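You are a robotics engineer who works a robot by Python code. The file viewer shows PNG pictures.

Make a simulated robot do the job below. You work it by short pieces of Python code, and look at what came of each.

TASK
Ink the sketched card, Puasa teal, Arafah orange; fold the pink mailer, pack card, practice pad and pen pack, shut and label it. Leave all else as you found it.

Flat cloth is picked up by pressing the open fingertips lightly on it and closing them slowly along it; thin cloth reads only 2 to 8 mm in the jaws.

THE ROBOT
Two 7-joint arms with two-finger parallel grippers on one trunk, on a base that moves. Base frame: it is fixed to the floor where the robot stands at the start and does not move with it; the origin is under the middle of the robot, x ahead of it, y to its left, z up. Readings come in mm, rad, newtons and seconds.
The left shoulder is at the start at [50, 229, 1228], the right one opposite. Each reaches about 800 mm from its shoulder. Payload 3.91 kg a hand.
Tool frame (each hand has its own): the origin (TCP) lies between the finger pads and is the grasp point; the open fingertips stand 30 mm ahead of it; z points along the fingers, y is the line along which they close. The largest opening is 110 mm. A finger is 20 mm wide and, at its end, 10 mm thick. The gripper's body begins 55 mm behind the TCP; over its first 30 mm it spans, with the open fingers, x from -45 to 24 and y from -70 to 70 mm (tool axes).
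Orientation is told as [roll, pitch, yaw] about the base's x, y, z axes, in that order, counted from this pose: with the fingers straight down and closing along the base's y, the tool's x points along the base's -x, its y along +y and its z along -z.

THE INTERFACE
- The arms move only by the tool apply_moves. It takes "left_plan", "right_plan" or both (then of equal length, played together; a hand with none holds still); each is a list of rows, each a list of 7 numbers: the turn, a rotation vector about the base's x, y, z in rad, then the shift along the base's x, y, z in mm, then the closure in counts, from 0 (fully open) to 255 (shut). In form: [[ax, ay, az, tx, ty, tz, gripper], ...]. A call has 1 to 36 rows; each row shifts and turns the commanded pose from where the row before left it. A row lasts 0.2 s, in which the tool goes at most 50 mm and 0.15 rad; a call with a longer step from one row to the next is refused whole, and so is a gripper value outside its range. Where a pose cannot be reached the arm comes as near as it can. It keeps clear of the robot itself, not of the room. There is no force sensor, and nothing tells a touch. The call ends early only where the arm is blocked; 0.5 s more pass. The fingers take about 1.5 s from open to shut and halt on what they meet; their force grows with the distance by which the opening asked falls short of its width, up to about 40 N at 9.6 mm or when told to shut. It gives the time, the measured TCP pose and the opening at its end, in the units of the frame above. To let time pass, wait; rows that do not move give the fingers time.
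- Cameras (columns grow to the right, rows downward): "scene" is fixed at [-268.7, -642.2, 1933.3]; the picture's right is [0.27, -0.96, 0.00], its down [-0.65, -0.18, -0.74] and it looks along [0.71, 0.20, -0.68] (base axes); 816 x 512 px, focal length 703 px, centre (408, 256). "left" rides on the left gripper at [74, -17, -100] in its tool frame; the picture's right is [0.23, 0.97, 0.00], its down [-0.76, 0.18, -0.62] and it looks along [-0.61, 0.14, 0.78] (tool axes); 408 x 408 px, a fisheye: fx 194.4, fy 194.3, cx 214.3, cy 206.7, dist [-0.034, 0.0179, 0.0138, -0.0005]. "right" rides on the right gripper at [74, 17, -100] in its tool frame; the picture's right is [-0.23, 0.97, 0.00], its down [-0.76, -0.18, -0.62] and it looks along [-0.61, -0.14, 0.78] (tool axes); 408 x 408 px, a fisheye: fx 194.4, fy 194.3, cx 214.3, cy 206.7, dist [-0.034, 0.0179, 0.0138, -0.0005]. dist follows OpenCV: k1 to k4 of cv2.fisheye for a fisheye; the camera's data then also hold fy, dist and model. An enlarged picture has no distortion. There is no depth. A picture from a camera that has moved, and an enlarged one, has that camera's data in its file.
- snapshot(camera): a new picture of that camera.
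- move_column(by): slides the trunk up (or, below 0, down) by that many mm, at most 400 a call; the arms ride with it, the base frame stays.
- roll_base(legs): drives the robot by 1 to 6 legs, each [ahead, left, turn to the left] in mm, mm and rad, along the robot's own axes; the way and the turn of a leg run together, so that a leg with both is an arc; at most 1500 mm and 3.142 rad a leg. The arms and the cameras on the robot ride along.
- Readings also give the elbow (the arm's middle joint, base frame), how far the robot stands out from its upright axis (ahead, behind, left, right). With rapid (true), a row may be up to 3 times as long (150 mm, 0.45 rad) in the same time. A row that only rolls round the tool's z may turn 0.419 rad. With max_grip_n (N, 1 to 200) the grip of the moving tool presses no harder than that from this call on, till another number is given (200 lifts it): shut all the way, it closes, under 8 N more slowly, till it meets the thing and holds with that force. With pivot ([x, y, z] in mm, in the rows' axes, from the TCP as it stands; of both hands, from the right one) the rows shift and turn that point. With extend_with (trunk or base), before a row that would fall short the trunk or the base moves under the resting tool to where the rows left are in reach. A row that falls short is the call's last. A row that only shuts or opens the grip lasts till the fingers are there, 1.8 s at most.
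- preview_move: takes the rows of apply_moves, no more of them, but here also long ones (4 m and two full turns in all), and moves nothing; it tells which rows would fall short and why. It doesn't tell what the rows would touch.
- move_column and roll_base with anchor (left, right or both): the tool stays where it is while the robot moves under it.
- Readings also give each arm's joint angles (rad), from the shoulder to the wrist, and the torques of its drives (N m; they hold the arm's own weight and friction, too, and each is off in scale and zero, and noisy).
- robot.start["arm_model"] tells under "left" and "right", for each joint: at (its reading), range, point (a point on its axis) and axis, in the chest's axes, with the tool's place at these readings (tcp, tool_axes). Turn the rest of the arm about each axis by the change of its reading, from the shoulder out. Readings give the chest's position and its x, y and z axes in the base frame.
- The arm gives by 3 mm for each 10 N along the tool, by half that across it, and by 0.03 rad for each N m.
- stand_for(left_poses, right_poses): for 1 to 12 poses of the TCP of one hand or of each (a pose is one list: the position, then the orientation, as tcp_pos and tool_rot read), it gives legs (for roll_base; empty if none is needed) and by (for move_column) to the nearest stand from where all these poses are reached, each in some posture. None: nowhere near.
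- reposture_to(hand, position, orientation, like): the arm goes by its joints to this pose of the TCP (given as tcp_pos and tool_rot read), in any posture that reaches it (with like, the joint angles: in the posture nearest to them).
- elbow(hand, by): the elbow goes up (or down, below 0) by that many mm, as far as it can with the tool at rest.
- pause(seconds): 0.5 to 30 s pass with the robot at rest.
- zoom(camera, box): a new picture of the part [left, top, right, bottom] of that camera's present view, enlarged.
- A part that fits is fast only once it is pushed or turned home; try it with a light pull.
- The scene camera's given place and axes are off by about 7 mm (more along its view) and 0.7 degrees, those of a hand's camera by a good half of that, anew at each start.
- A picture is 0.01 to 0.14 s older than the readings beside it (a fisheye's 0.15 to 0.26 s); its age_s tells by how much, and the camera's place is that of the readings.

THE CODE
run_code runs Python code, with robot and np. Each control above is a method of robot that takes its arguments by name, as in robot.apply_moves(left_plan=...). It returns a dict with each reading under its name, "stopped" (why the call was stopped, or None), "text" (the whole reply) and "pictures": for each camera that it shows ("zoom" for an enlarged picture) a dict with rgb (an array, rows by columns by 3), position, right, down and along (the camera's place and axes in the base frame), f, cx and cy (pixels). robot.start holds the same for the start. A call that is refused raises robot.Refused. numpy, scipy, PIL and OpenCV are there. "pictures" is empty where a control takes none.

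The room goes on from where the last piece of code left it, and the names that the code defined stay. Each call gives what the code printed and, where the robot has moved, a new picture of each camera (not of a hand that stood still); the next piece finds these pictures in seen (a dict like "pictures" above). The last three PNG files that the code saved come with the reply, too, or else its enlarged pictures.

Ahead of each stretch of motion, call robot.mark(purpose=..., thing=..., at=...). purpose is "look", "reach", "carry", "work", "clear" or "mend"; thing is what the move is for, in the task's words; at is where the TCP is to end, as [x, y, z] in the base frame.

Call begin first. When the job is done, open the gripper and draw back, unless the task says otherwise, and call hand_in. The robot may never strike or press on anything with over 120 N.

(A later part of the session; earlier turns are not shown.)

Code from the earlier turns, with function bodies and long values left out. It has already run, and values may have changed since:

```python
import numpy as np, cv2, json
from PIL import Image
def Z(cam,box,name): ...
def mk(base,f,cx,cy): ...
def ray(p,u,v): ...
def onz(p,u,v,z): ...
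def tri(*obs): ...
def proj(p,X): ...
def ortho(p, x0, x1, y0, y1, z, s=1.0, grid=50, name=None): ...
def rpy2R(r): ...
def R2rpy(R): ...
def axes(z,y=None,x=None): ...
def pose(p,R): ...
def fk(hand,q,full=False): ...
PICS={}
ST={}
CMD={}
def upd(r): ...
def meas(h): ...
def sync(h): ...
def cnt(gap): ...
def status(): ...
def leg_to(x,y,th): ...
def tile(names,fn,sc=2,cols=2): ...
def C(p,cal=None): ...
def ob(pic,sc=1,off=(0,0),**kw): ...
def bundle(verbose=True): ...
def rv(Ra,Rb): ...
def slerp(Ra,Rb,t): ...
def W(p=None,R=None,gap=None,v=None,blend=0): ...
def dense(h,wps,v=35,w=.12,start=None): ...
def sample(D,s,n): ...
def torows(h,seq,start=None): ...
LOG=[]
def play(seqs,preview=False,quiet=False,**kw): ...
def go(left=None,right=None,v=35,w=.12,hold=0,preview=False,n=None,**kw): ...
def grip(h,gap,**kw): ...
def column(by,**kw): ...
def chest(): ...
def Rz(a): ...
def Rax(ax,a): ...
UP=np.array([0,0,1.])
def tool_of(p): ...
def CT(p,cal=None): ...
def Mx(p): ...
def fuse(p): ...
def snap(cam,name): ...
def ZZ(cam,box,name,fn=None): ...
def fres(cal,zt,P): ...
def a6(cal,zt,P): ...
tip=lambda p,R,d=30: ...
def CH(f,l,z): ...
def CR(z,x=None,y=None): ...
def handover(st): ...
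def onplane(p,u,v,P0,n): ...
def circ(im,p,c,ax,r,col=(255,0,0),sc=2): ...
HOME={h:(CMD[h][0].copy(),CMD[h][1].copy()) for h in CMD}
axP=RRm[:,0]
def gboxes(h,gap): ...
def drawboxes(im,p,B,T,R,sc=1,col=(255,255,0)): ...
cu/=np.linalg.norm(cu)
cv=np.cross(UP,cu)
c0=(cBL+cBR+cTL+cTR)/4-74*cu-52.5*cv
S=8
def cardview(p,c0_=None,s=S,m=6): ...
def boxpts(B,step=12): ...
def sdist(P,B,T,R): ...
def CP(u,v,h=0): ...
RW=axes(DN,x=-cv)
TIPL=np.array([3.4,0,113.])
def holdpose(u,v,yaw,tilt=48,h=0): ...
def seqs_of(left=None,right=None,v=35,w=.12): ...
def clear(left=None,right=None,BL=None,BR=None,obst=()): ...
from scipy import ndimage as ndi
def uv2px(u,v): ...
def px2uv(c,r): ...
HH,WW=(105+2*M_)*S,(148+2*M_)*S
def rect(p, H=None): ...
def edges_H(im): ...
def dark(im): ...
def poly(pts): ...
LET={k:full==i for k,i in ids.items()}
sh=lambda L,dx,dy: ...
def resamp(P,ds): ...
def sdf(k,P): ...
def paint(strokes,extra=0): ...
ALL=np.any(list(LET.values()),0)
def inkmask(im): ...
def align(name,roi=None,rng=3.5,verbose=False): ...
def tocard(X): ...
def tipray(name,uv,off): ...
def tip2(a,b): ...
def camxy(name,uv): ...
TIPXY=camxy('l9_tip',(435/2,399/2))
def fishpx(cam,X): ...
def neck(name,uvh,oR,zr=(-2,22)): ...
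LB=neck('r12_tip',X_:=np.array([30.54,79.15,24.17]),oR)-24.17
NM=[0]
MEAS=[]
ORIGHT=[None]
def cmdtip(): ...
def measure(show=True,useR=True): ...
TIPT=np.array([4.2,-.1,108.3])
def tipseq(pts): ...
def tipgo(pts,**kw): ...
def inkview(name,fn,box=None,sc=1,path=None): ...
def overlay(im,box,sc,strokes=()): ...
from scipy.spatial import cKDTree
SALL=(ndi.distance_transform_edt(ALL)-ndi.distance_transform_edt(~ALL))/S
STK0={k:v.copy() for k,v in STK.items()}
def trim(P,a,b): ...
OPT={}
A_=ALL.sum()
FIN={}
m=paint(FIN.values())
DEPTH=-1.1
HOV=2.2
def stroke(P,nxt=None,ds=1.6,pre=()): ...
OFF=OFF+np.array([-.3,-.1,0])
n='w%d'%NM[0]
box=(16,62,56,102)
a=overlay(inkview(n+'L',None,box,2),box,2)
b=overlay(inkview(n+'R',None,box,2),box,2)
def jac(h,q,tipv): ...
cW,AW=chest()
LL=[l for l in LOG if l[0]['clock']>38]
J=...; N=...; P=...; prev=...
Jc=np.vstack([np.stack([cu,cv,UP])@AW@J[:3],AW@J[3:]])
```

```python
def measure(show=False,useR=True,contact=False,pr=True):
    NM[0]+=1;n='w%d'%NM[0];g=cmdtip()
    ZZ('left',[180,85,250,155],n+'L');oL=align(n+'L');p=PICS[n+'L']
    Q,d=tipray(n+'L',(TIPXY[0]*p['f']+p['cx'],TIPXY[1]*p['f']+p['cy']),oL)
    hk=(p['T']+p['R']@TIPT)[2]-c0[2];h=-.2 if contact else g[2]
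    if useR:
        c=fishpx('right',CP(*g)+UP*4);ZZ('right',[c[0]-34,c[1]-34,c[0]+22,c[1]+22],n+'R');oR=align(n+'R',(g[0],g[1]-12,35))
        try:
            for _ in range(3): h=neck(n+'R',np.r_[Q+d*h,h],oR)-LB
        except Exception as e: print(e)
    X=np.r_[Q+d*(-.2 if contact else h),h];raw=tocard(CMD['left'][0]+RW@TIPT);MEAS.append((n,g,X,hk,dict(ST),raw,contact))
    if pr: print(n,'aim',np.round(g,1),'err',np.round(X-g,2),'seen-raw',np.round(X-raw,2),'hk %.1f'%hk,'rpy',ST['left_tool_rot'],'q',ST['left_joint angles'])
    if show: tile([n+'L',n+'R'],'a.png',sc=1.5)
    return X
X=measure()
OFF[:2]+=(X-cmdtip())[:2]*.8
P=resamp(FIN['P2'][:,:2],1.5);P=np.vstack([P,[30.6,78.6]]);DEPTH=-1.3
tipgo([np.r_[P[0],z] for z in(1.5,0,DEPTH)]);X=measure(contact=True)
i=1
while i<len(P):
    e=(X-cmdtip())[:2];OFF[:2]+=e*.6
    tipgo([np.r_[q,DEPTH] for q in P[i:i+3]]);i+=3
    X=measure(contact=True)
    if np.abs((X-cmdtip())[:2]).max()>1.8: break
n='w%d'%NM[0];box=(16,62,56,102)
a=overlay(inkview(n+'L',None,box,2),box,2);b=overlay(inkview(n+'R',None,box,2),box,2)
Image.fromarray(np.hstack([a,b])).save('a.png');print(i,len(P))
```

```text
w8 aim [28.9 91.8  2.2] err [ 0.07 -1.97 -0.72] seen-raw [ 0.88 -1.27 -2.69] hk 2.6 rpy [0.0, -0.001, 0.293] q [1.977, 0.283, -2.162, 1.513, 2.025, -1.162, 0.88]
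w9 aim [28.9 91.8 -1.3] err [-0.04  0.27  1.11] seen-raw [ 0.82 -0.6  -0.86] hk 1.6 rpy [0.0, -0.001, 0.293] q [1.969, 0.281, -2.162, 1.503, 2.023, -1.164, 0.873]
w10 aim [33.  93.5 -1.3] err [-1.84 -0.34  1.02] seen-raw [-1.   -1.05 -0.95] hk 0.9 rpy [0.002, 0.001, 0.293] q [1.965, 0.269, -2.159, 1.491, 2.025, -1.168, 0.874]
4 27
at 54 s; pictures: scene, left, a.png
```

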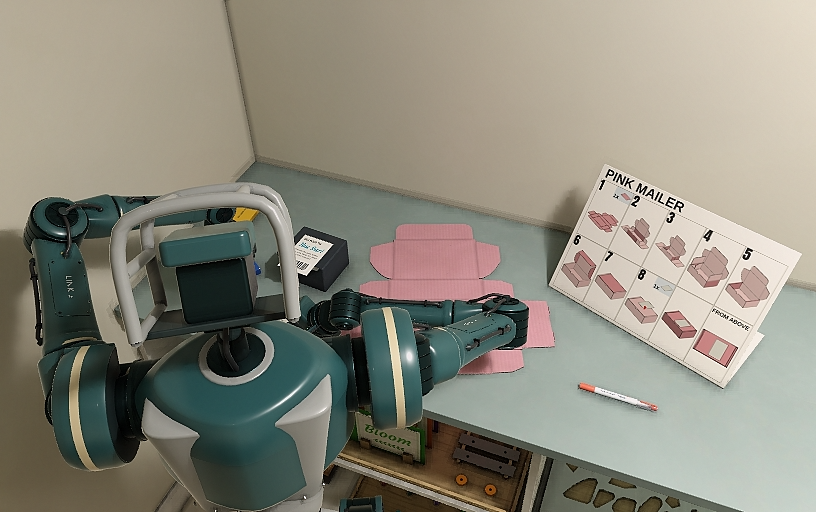

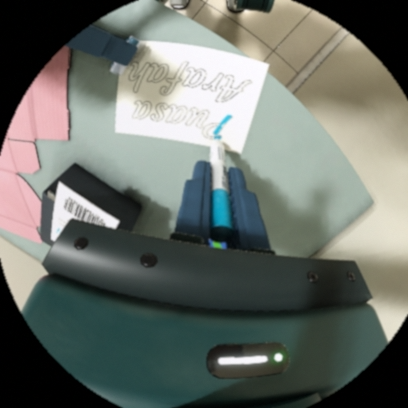

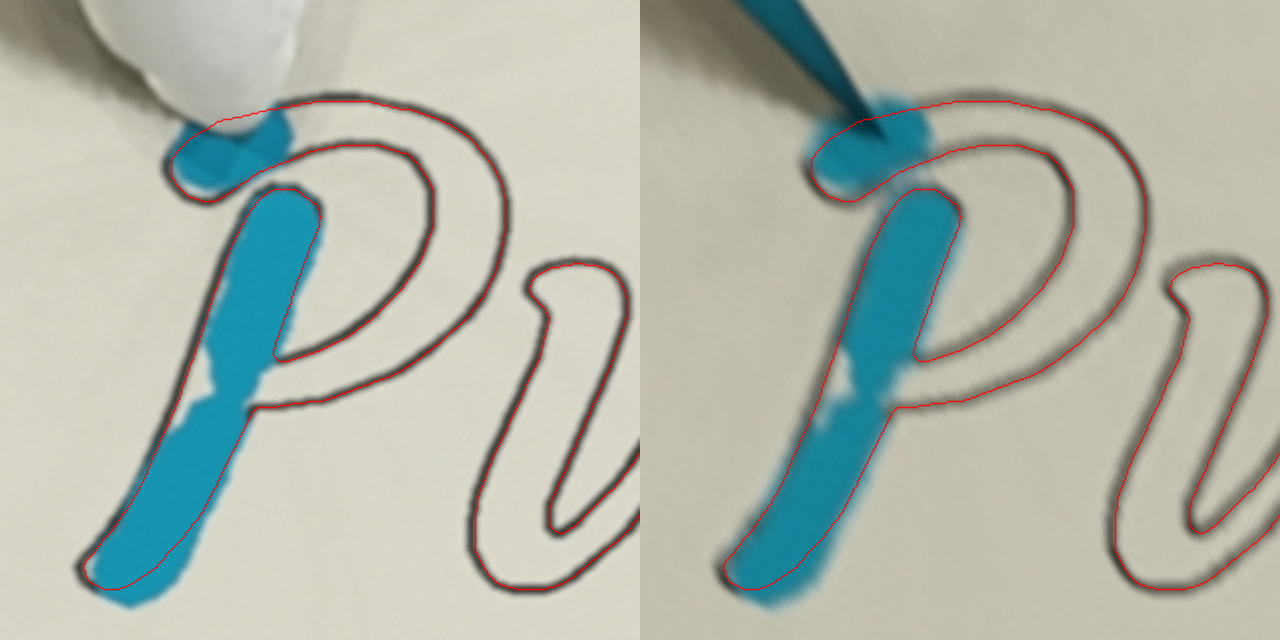

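```python
OFF=np.array([.35,-.35,OFF[2]])+np.r_[(tocard(RW@TIPT+c0)-tocard(RW@TIPL+c0))[:2],0]
LEAD=1.3
def lead(P,L=None):
    T=ndi.gaussian_filter1d(np.gradient(P,axis=0),.5,axis=0,mode='nearest');T/=np.linalg.norm(T,axis=1)[:,None]
    return P+T*(LEAD if L is None else L),T
Cm,T=lead(P)
i=3
while i<len(P):
    j=min(i+4,len(P));tipgo([np.r_[q,DEPTH] for q in Cm[i:j]]);i=j
    X=measure(contact=True,pr=False);e=X[:2]-P[j-1];t=T[j-1];nr=np.array([-t[1],t[0]])
    print(j,'dir',np.round(t,2),'err',np.round(e,2),'along %.2f normal %.2f'%(e@t,e@nr),'h %.2f'%X[2],'seen-raw',np.round(X-MEAS[-1][5],2),ST['left_joint angles'])
    if abs(e@nr)>1.1: break
n='w%d'%NM[0];box=(16,62,56,102)
a=overlay(inkview(n+'L',None,box,2),box,2);b=overlay(inkview(n+'R',None,box,2),box,2)
Image.fromarray(np.hstack([a,b])).save('a.png');print(i,len(P))
```

```text
7 dir [1.   0.03] err [-0.23 -0.11] along -0.23 normal -0.10 h -0.39 seen-raw [-1.18 -0.49 -1.06] [1.97, 0.246, -2.169, 1.482, 2.04, -1.157, 0.878]
11 dir [ 0.8 -0.6] err [-0.43 -0.18] along -0.24 normal -0.41 h -0.43 seen-raw [-1.13  0.24 -1.1 ] [1.97, 0.236, -2.166, 1.485, 2.037, -1.155, 0.894]
15 dir [-0.11 -0.99] err [ 0.47 -0.14] along 0.09 normal 0.48 h -0.41 seen-raw [ 0.97  0.8  -1.08] [1.977, 0.244, -2.164, 1.515, 2.033, -1.145, 0.913]
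19 dir [-0.7  -0.72] err [ 0.88 -0.46] along -0.29 normal 0.95 h -0.29 seen-raw [ 2.13  0.13 -0.96] [1.984, 0.262, -2.168, 1.543, 2.026, -1.14, 0.922]
23 dir [-0.93 -0.37] err [ 0.24 -0.48] along -0.04 normal 0.53 h -0.27 seen-raw [ 1.79 -0.35 -0.94] [1.99, 0.279, -2.169, 1.562, 2.021, -1.138, 0.922]
27 dir [-1.  0.] err [ 0.71 -0.31] along -0.71 normal 0.31 h -0.26 seen-raw [ 2.36 -0.67 -0.93] [1.99, 0.297, -2.171, 1.567, 2.016, -1.141, 0.909]
27 27
at 61 s; pictures: scene, left, a.png
```

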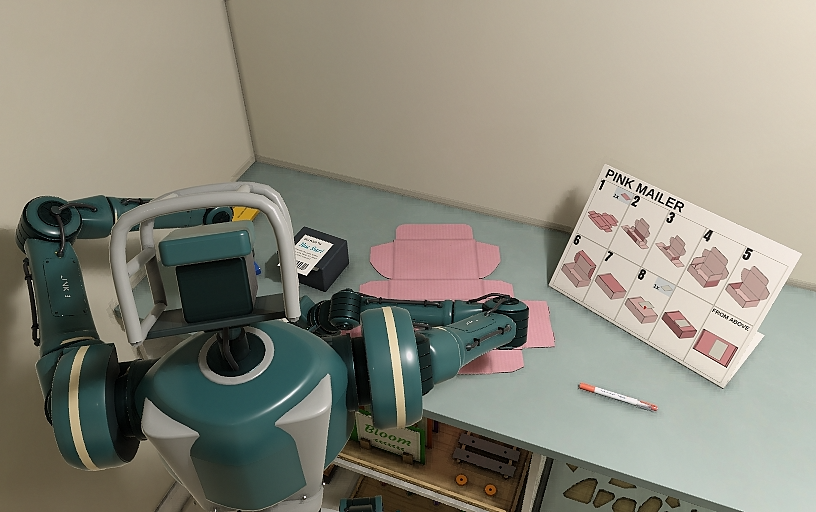

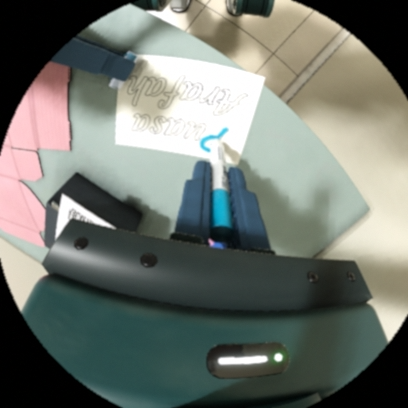

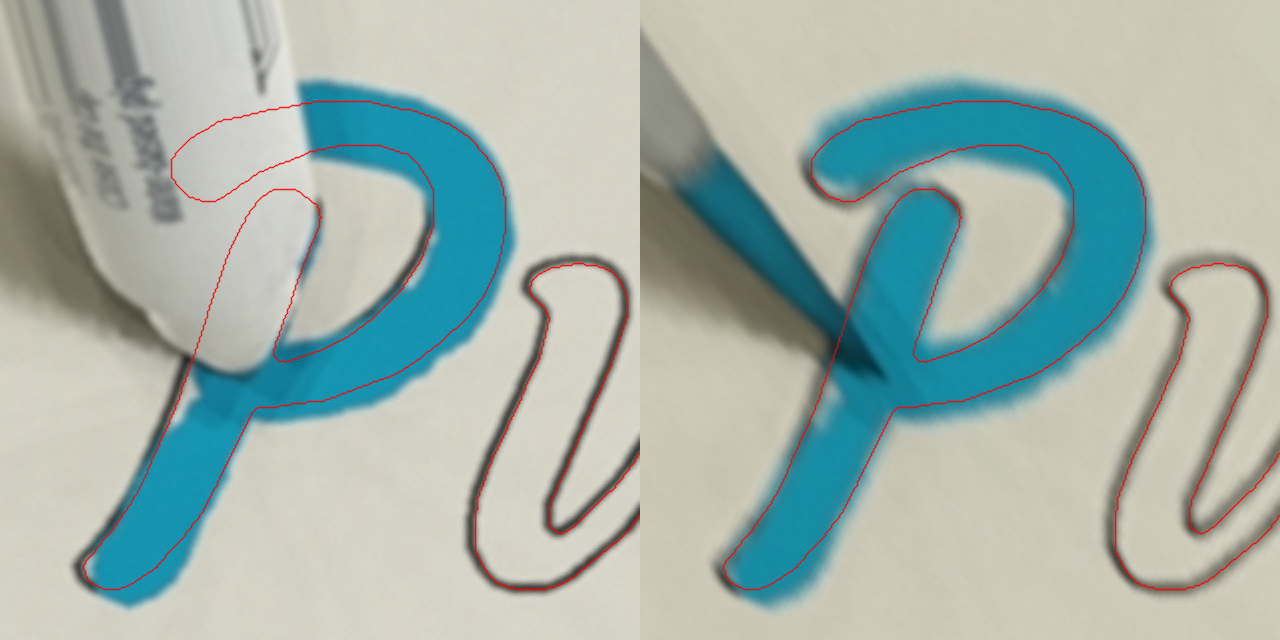

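```python
OFF=np.array([.55,-.5,OFF[2]])+np.r_[(tocard(RW@TIPT+c0)-tocard(RW@TIPL+c0))[:2],0]
LEAD=np.array([1.7,1.15]);DEPTH=-1.2
def travel(a,b):
    d=np.linalg.norm(b-a);k=max(2,int(np.ceil(d/8)))
    return [np.r_[a+(b-a)*(1-np.cos(np.pi*t))/2,4] for t in np.arange(1,k+1)/k]+[np.r_[b,HOV]]
def startpt(nm):
    P=resamp(FIN[nm][:,:2],1.5);return P[0]
def stroke(nm,nxt,X,P=None,ds=1.6):
    P=resamp(FIN[nm][:,:2] if P is None else P,ds);Cm,T=lead(P);g=cmdtip()
    L0=g[:2]+(P[0]-X[:2])*.85
    pts=[np.r_[L0,1.],np.r_[L0,-.3],np.r_[L0*.6+Cm[0]*.4,DEPTH]]+[np.r_[q,DEPTH] for q in Cm]+[np.r_[Cm[-1],DEPTH],np.r_[Cm[-1],2.2]]
    tr=travel(Cm[-1],startpt(nxt)) if nxt else [np.r_[Cm[-1],6]]
    if len(pts)+len(tr)<=36: tipgo(pts+tr)
    elif len(pts)<=36: tipgo(pts);tipgo(tr)
    else: k=len(pts)//2;tipgo(pts[:k]);tipgo(pts[k:]+tr)
    if ST['stopped']: print('stopped',ST['stopped'])
    return measure(useR=USER)
USER=True
def showink(box,fn='a.png',sc=2,right=True):
    n='w%d'%NM[0];ZZ('left',[165,85,275,165],'_v')
    ims=[overlay(inkview('_v',None,box,sc),box,sc)]
    if right and n+'R' in PICS: ims.append(overlay(inkview(n+'R',None,box,sc),box,sc))
    Image.fromarray(np.hstack(ims)).save(fn)
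Cm,T=lead(np.array([[31.2,78.3],[30.2,77.8],[29.4,76.8],[28.8,75.6]]))
tipgo([np.r_[q,DEPTH] for q in Cm[1:]]+[np.r_[Cm[-1],DEPTH],np.r_[Cm[-1],2.2]]+travel(Cm[-1],startpt('u1')))
X=measure()
X=stroke('u1','u2',X)
showink((22,60,72,100))
```

```text
w17 aim [51.6 83.7  2.2] err [ 0.32 -0.6   0.97] seen-raw [ 0.87 -1.1  -1.  ] hk 2.7 rpy [0.003, 0.001, 0.292] q [1.983, 0.234, -2.159, 1.522, 2.037, -1.148, 0.929]
w18 aim [64.3 83.4  2.2] err [-0.03 -0.26  0.48] seen-raw [ 0.52 -0.76 -1.49] hk 2.7 rpy [0.003, -0.001, 0.292] q [1.977, 0.199, -2.155, 1.497, 2.049, -1.148, 0.935]
at 69 s; pictures: scene, left, a.png
```

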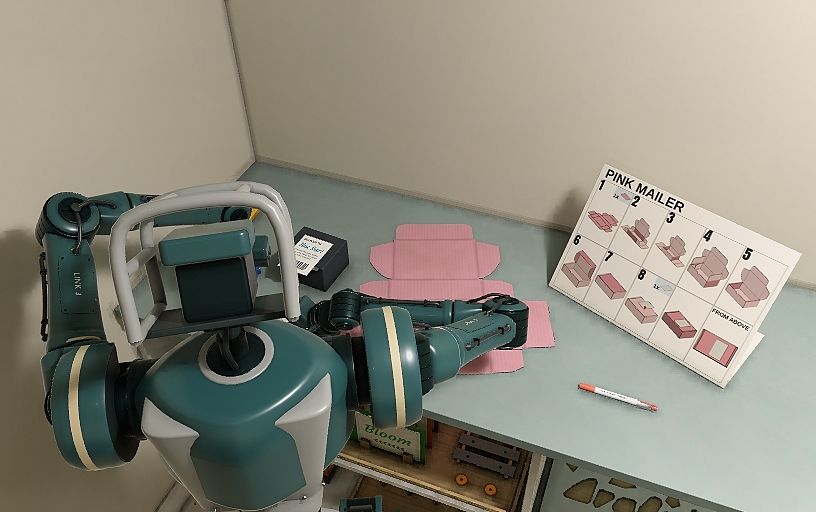

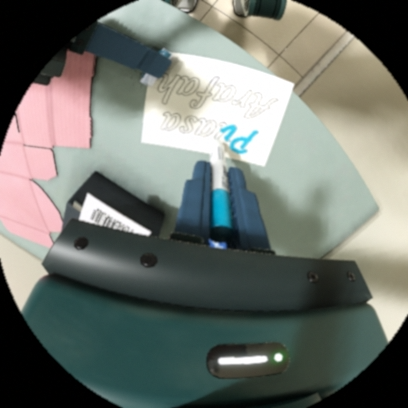

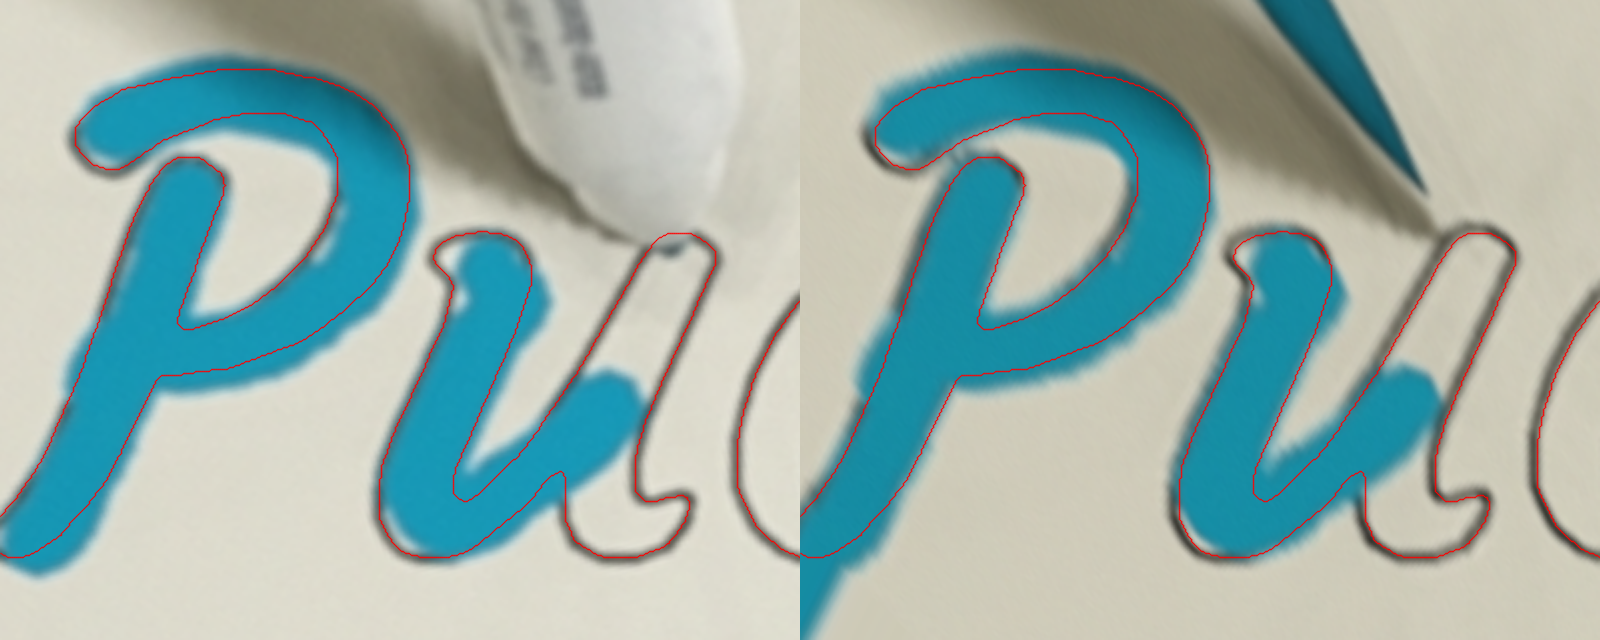

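```python
def lead(P,L=None,sig=.8):
    T=ndi.gaussian_filter1d(np.gradient(P,axis=0),sig,axis=0,mode='nearest');T/=np.linalg.norm(T,axis=1)[:,None]
    return P+T*(LEAD if L is None else L),T
def stroke(nm,nxt,X,P=None,ds=1.6):
    P=resamp(FIN[nm][:,:2] if P is None else P,ds);Cm,T=lead(P);g=cmdtip();ez=np.clip(X[2]-g[2],-.3,1.2)
    L0=g[:2]+(P[0]-X[:2])*.85;z0=DEPTH-ez
    zs=DEPTH-ez*np.exp(-np.arange(len(P))/5)
    Cm[0]=Cm[0]*.6+L0*.4;Cm[-1]=Cm[-1]*.85+P[-1]*.15
    pts=[np.r_[L0,.8],np.r_[L0,z0+.5],np.r_[L0,z0]]+[np.r_[q,z] for q,z in zip(Cm,zs)]+[np.r_[Cm[-1],DEPTH],np.r_[Cm[-1],2.2]]
    tr=travel(Cm[-1],startpt(nxt)) if nxt else [np.r_[Cm[-1],6]]
    if len(pts)+len(tr)<=36: tipgo(pts+tr)
    elif len(pts)<=36: tipgo(pts);tipgo(tr)
    else: k=len(pts)//2;tipgo(pts[:k]);tipgo(pts[k:]+tr)
    if ST['stopped']: print('stopped',ST['stopped'])
    return measure(useR=USER)
DEPTH=-1.35
X=stroke('u2','a1',X)
X=stroke('a1','a2',X)
showink((42,58,92,98))
```

```text
w19 aim [83.5 82.3  2.2] err [ 0.51 -0.12 -0.2 ] seen-raw [ 1.06 -0.62 -2.17] hk 2.3 rpy [0.003, 0.001, 0.292] q [1.962, 0.157, -2.128, 1.478, 2.042, -1.161, 0.972]
w20 aim [86.  83.4  2.2] err [-0.41 -0.57  0.83] seen-raw [ 0.14 -1.07 -1.14] hk 3.7 rpy [0.003, 0.001, 0.292] q [1.962, 0.15, -2.124, 1.471, 2.044, -1.166, 0.974]
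at 80 s; pictures: scene, left, a.png
```

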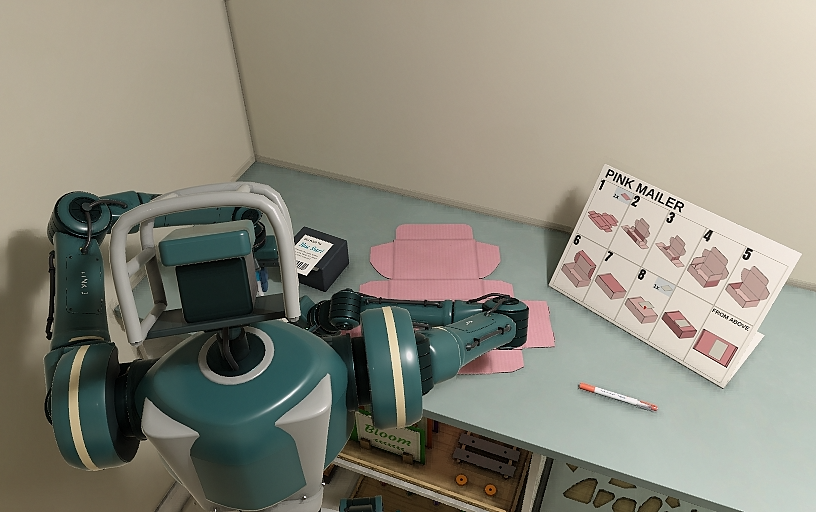

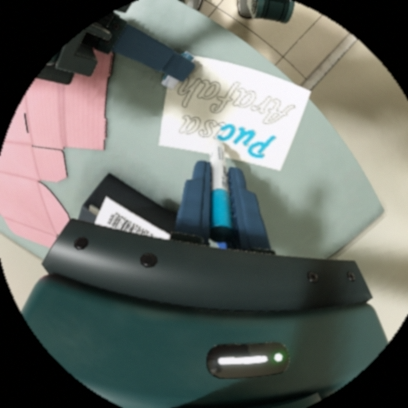

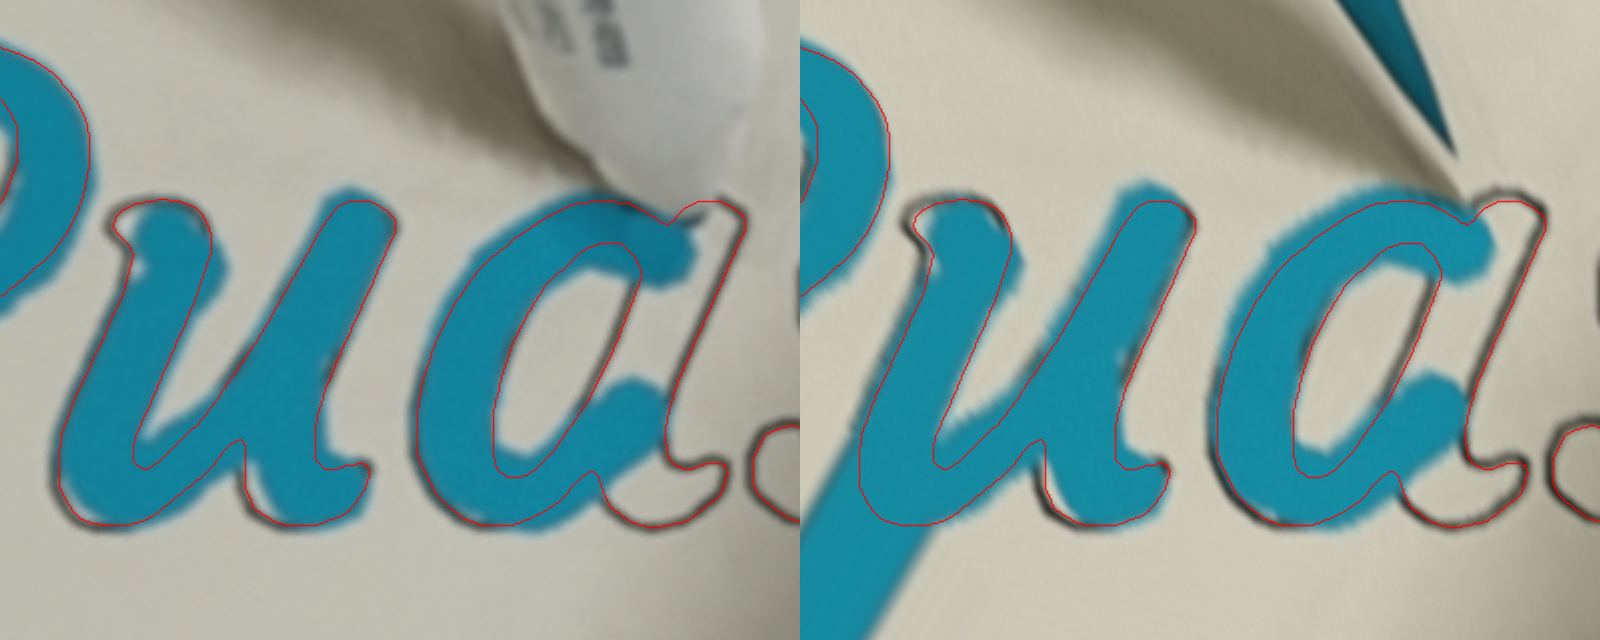

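```python
def lead(P,L=None,sig=.8):
    T=ndi.gaussian_filter1d(np.gradient(P,axis=0),sig,axis=0,mode='nearest');T/=np.linalg.norm(T,axis=1)[:,None]
    return P+T*(LEAD if L is None else L)-np.array([.6,.35])*np.clip(T@[.5,-.866],0,1)[:,None]**4,T
X=stroke('a2','s1',X)
print(X)
tile(['w%dL'%NM[0],'w%dR'%NM[0]],'b.png',sc=1.5)
if abs(X[2]-HOV)<1.6:
    USER=False
    X=stroke('s1','b1',X)
showink((62,58,132,98),right=False)
```

```text
w21 aim [103.2  80.9   2.2] err [0.94 0.3  0.83] seen-raw [ 1.49 -0.2  -1.14] hk 3.5 rpy [0.003, 0.001, 0.292] q [1.955, 0.108, -2.114, 1.449, 2.051, -1.168, 0.995]
[104.1223  81.1586   3.0281]
w22 aim [122.1  82.3   2.2] err [0.24 0.45 0.  ] seen-raw [ 0.79 -0.05 -1.97] hk 3.1 rpy [0.003, 0.001, 0.292] q [1.953, 0.051, -2.112, 1.405, 2.073, -1.168, 1.005]
at 92 s; pictures: scene, left, b.png, a.png
```

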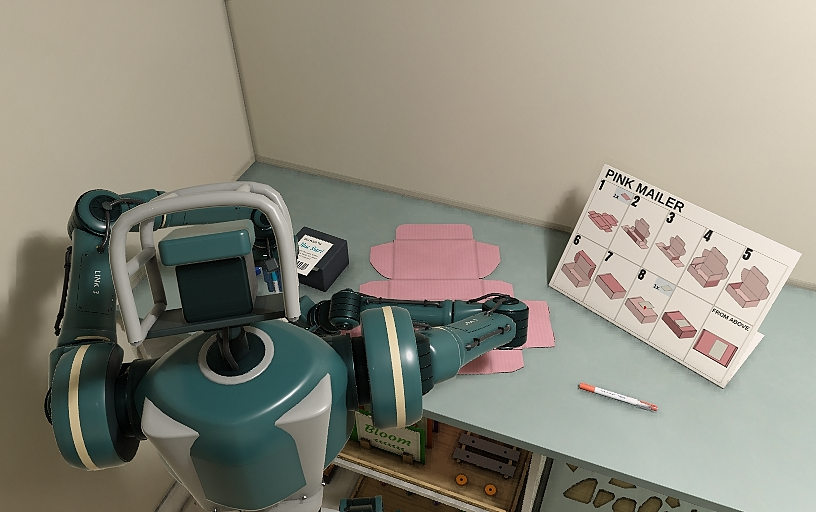

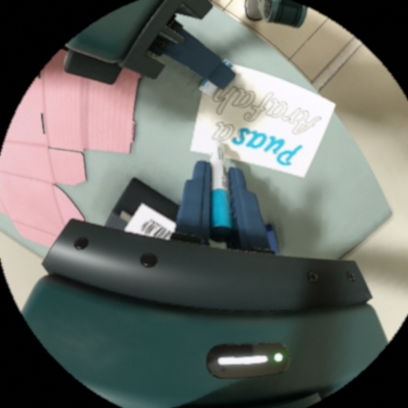

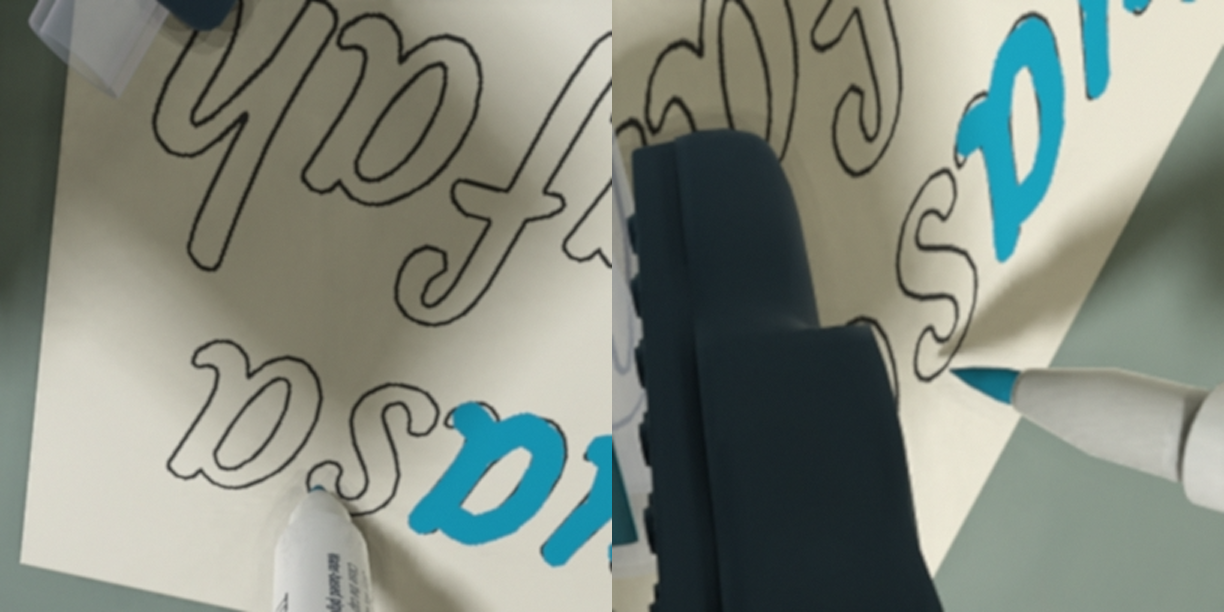

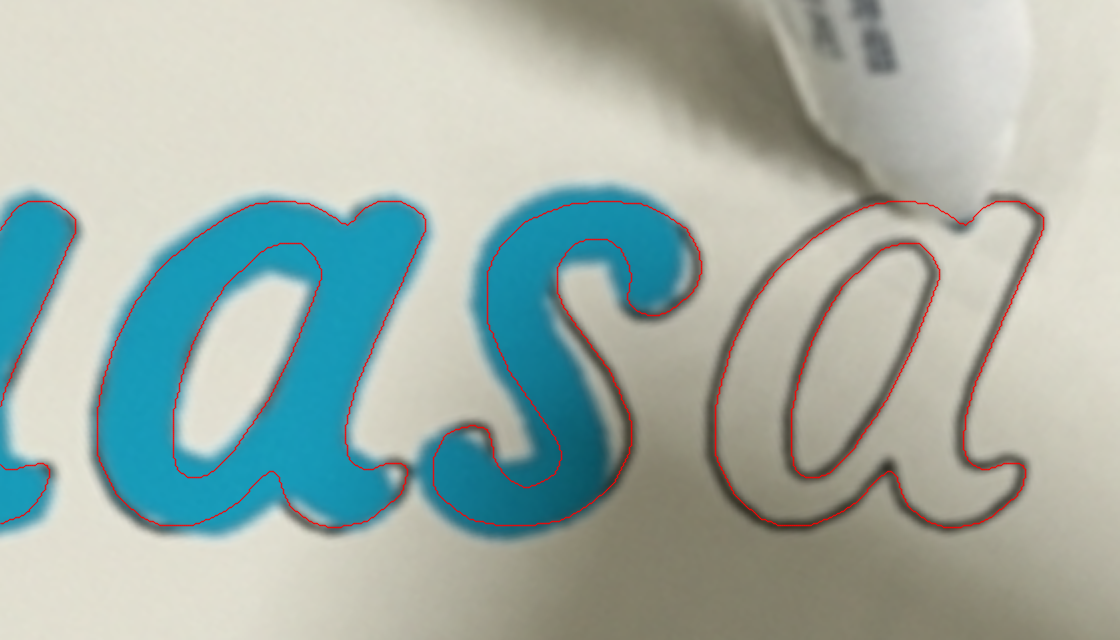

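```python
ZZ('left',[190,115,240,165],'t');c=fishpx('right',CP(*cmdtip())+UP*8);ZZ('right',[c[0]-25,c[1]-25,c[0]+25,c[1]+25],'t2')
tile(['l9_tip','t','t2'],'a.png',sc=1.5,cols=3)
```

```text
at 92 s; pictures: a.png
```

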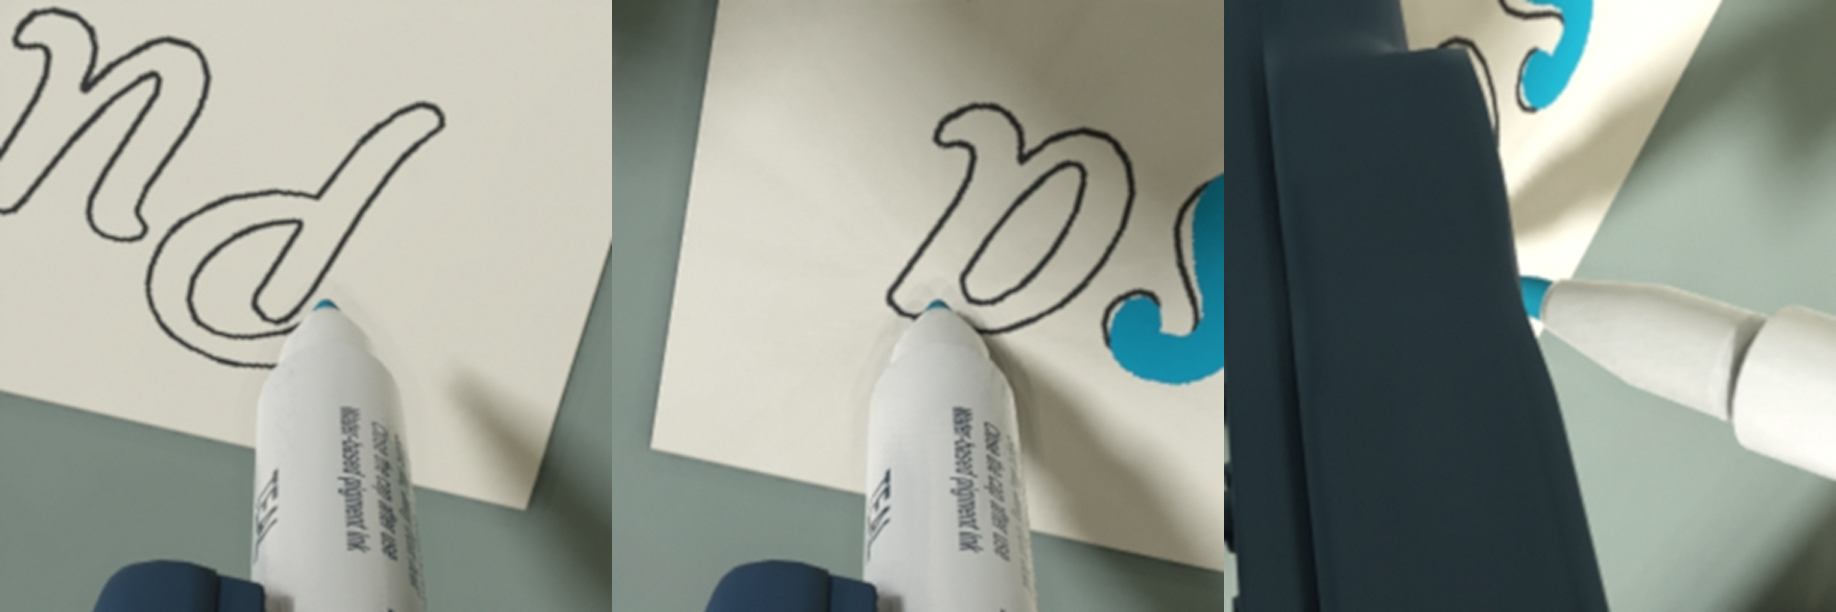

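```python
def lead(P,L=None,sig=.8):
    T=ndi.gaussian_filter1d(np.gradient(P,axis=0),sig,axis=0,mode='nearest');T/=np.linalg.norm(T,axis=1)[:,None]
    return P+T*(LEAD if L is None else L)-np.array([.2,.3])*np.clip(T@[.5,-.866],0,1)[:,None]**4,T
OFF[0]-=.25
X[2]=HOV+.6
X=stroke('b1','b2',X);X[2]=HOV+.7
FIN['sfix']=FIN['s1'][(np.arange(len(FIN['s1']))>=9)&(np.arange(len(FIN['s1']))<=18)];print(FIN['sfix'])
X=stroke('b2','sfix',X)
showink((82,58,138,98),right=False)
```

```text
w23 aim [124.7  83.4   2.2] err [-0.37 -0.39  0.  ] seen-raw [-0.07 -0.89 -1.97] hk 2.8 rpy [0.003, 0.001, 0.292] q [1.948, 0.047, -2.11, 1.4, 2.07, -1.169, 1.005]
[[94.5013 80.4616  2.5   ]
 [94.5423 79.0778  2.5   ]
 [95.0252 77.6888  2.5   ]
 [95.7275 76.4419  2.5   ]
 [96.6333 75.1536  2.5   ]
 [97.5356 73.945   2.5   ]
 [98.3454 72.6975  2.5   ]
 [98.8647 71.4855  2.5   ]
 [98.9453 70.2045  2.5   ]
 [98.4751 68.8622  2.5   ]]
w24 aim [94.5 80.5  2.2] err [-0.28  1.25  0.  ] seen-raw [ 0.02  0.75 -1.97] hk 4.1 rpy [0.003, -0.001, 0.292] q [1.969, 0.127, -2.131, 1.468, 2.059, -1.154, 0.983]
at 104 s; pictures: scene, left, a.png
```

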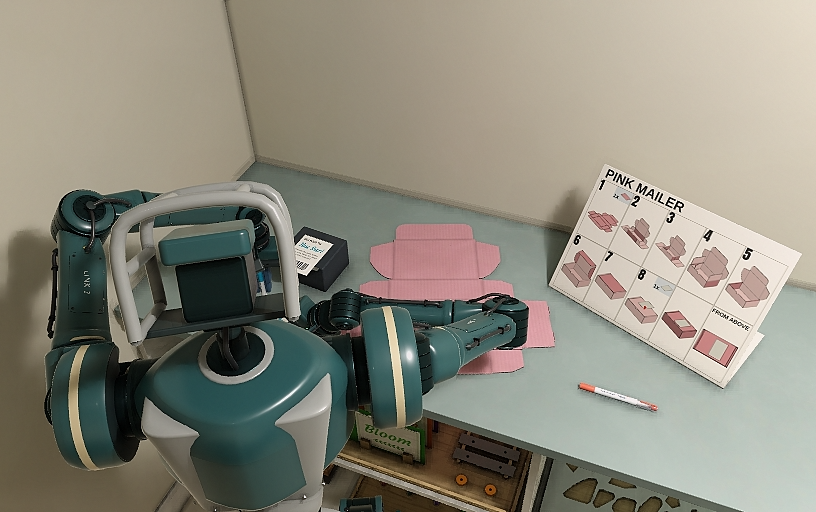

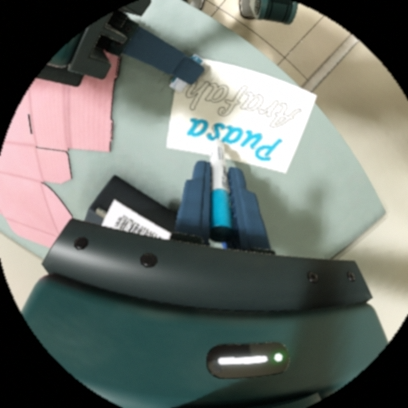

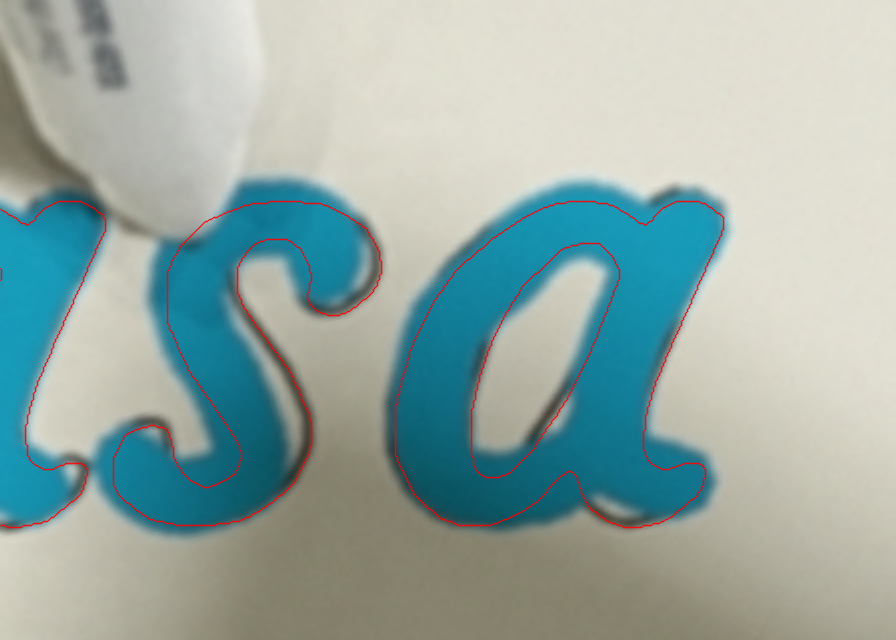

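```python
X[2]=HOV+.7
P=FIN['sfix'][:,:2]+[.25,0]
X=stroke(None,None,X,P=P)
g=cmdtip()
robot.mark(purpose='clear',thing='sketched card',at=[float(x) for x in CMD['left'][0]+UP*35+cv*15])
go(left=W(CMD['left'][0]+UP*35+cv*15,v=14))
def wholecard(tag,fn='a.png'):
    p=snap('left','_f');cs=proj(C(p),[CP(8,12),CP(142,12),CP(142,100),CP(8,100)]);lo,hi=cs.min(0),cs.max(0);mid=(lo+hi)/2
    acc=np.zeros((HH,WW,3));wt=np.zeros((HH,WW,1))
    ZZ('left',[lo[0]-14,lo[1]-16,hi[0]+14,hi[1]+14],tag);H,_=edges_H(rect(C(tag))[0])
    for i,(x0,x1) in enumerate(((lo[0],mid[0]+4),(mid[0]-4,hi[0]))):
        for j,(y0,y1) in enumerate(((lo[1],mid[1]+4),(mid[1]-4,hi[1]))):
            ZZ('left',[x0,y0,x1,y1],'_t');im,ok=rect(C('_t'),H);acc+=im*ok[...,None];wt+=ok[...,None]
    im,ok=rect(C(tag),H);im=np.uint8(np.where(wt>0,acc/np.maximum(wt,1),im))
    t,o=inkmask(im);t=t&(im[...,0]<110)
    for word,ks,m in(('Puasa',list(LET)[:5],t),('Arafah',list(LET)[5:],o)):
        A=np.any([LET[k] for k in ks],0);zone=ndi.distance_transform_edt(~A)/S
        print(word,{k:round((m&LET[k]).sum()/LET[k].sum(),3) for k in ks},'spill',[(d,round((m&(zone>d)&(zone<5)).sum()/A.sum(),3)) for d in(0,.5,1,1.5,2)])
    Image.fromarray(overlay(im.copy(),(-6+.07,-6,154,111-.07),1)).save(fn);return im
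imT=wholecard('doneT')
```

```text
w25 aim [98.4 67.8  6. ] err [ 0.47 -0.73  0.  ] seen-raw [ 0.77 -1.23 -1.97] hk 7.9 rpy [0.003, -0.001, 0.292] q [1.988, 0.14, -2.121, 1.525, 2.049, -1.148, 1.026]
t=108.4 stop=None base=[218.5, -261.8, 0.431] chest_z=1106
 l p=[652.1 -57.7 950.5] rpy=[0.003, 0.001, 0.292] gap=11.3  err=[-1.8 -0.6 -1.2] rerr=[ 0.003  0.002 -0.001] q=[ 2.02  0.13 -2.09  1.44  2.11 -1.23  0.96] elbow=[ 417.  104. 1233.]
 r p=[ 592.6 -133.7  832.9] rpy=[0.835, -0.003, -0.139] gap=11.5  err=[ 1.5 -2.7  3.7] rerr=[-0.003 -0.003  0.004] q=[ 0.89  0.83 -1.38  2.21  0.68 -0.8   2.04] elbow=[ 611. -572.  967.]
Puasa {'P': np.float64(0.978), 'u': np.float64(0.949), 'a': np.float64(0.984), 's': np.float64(0.97), 'a2': np.float64(0.981)} spill [(0, np.float64(0.254)), (0.5, np.float64(0.093)), (1, np.float64(0.021)), (1.5, np.float64(0.002)), (2, np.float64(0.0))]
Arafah {'A': np.float64(0.0), 'r': np.float64(0.0), 'a3': np.float64(0.0), 'f': np.float64(0.0), 'a4': np.float64(0.0), 'h': np.float64(0.0)} spill [(0, np.float64(0.0)), (0.5, np.float64(0.0)), (1, np.float64(0.0)), (1.5, np.float64(0.0)), (2, np.float64(0.0))]
at 108 s; pictures: scene, left, a.png
```

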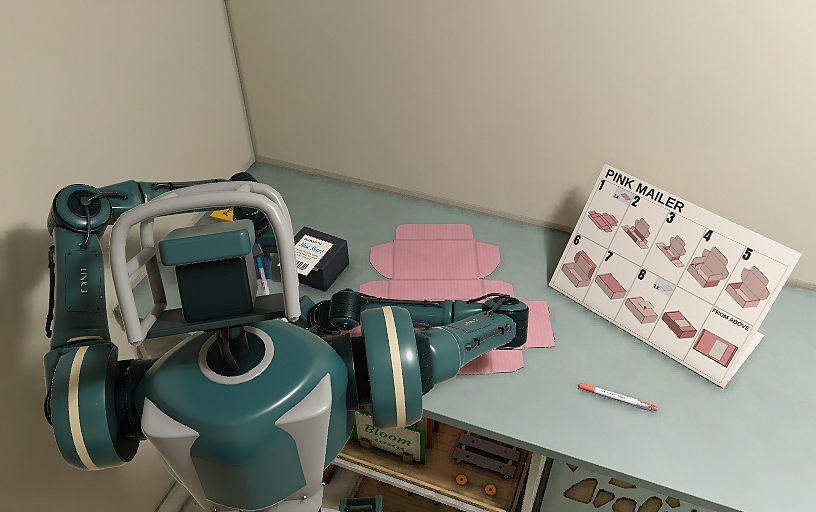

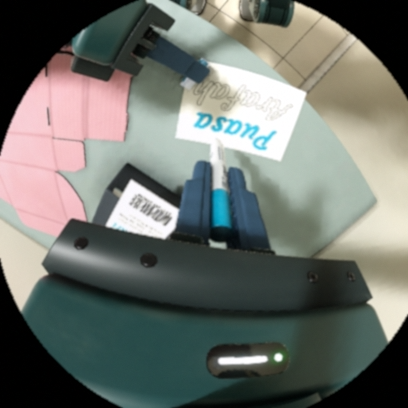

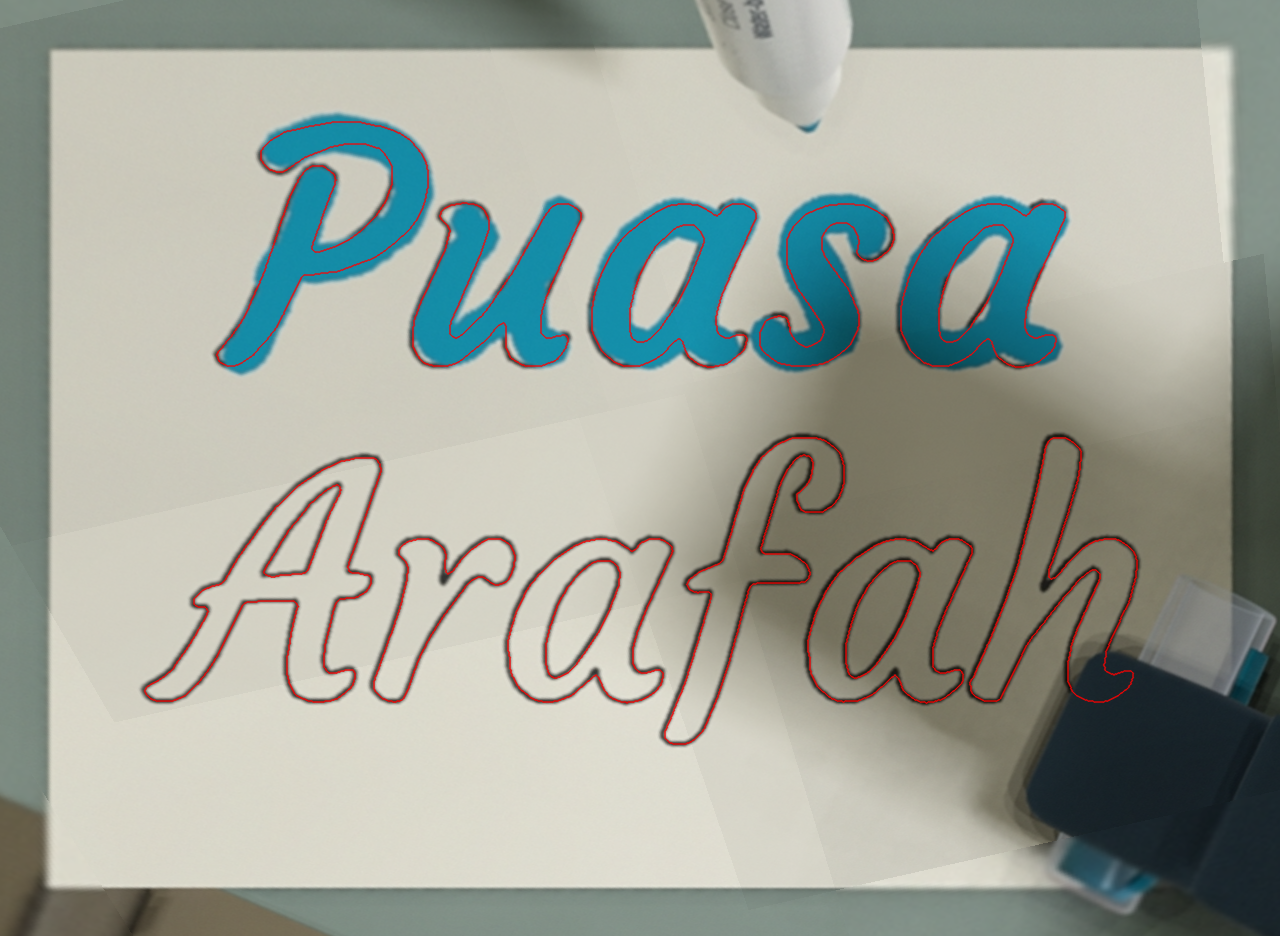

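```python
pR,RR=HOME['right'];pL,RL=HOME['left']
wr=[W(CMD['right'][0]+np.array([2,-8,45]),slerp(CMD['right'][1],RR,.1),blend=20,v=20),W(pR+axP*25,slerp(CMD['right'][1],RR,.95),blend=15),W(pR,RR)]
wl=[W(pL-axP*75+np.array([15,0,-10]),slerp(CMD['left'][1],RL,.85),blend=30),W(pL-axP*42,RL)]
clear(wl,wr)
r=go(left=wl,right=wr,preview=True)
if 'every row' in r['text']:
    robot.mark(purpose='carry',thing='teal pen to its cap',at=[float(x) for x in pL-axP*42])
    go(left=wl,right=wr)
    ZZ('left',[192,112,242,162],'l11');ZZ('right',[185,150,255,220],'r14');tile(['l11','r14'],'a.png')
```

```text
[[ 58  53  50  47  43  41  38  36  35  35  37  39  42  45  47  46  40  22   5]
 [ 43  51  59  68  76  85  94 104 113 123 133 143 154 163 172 178 181 180 179]
 [  7  25  39  48  55  60  66  72  78  84  89  94 100 105 111 117 124 134 144]
 [ 73  76  78  82  86  90  93  89  87  86  88  89  90  90  90  92  95 102 113]]
19 rows; every row is in reach
t=112.7 stop=None base=[218.5, -261.8, 0.431] chest_z=1106
 l p=[ 581.1  -29.  1059.8] rpy=[-0.786, -0.006, 0.436] gap=11.3  err=[ 0.2 -0.5 -1.1] rerr=[ 0.003 -0.002 -0.003] q=[ 2.03  0.83 -1.85  1.91  2.35 -0.88  0.86] elbow=[ 267.  250. 1199.]
 r p=[ 628.2 -137.6  978.1] rpy=[-0.012, -0.785, 2.011] gap=11.5  err=[ 0.8 -1.9 -0.6] rerr=[ 0.003 -0.008 -0.005] q=[ 1.45  0.86 -1.4   1.96  1.92 -0.99 -0.58] elbow=[ 652. -558. 1086.]
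at 113 s; pictures: scene, right, left, a.png
```

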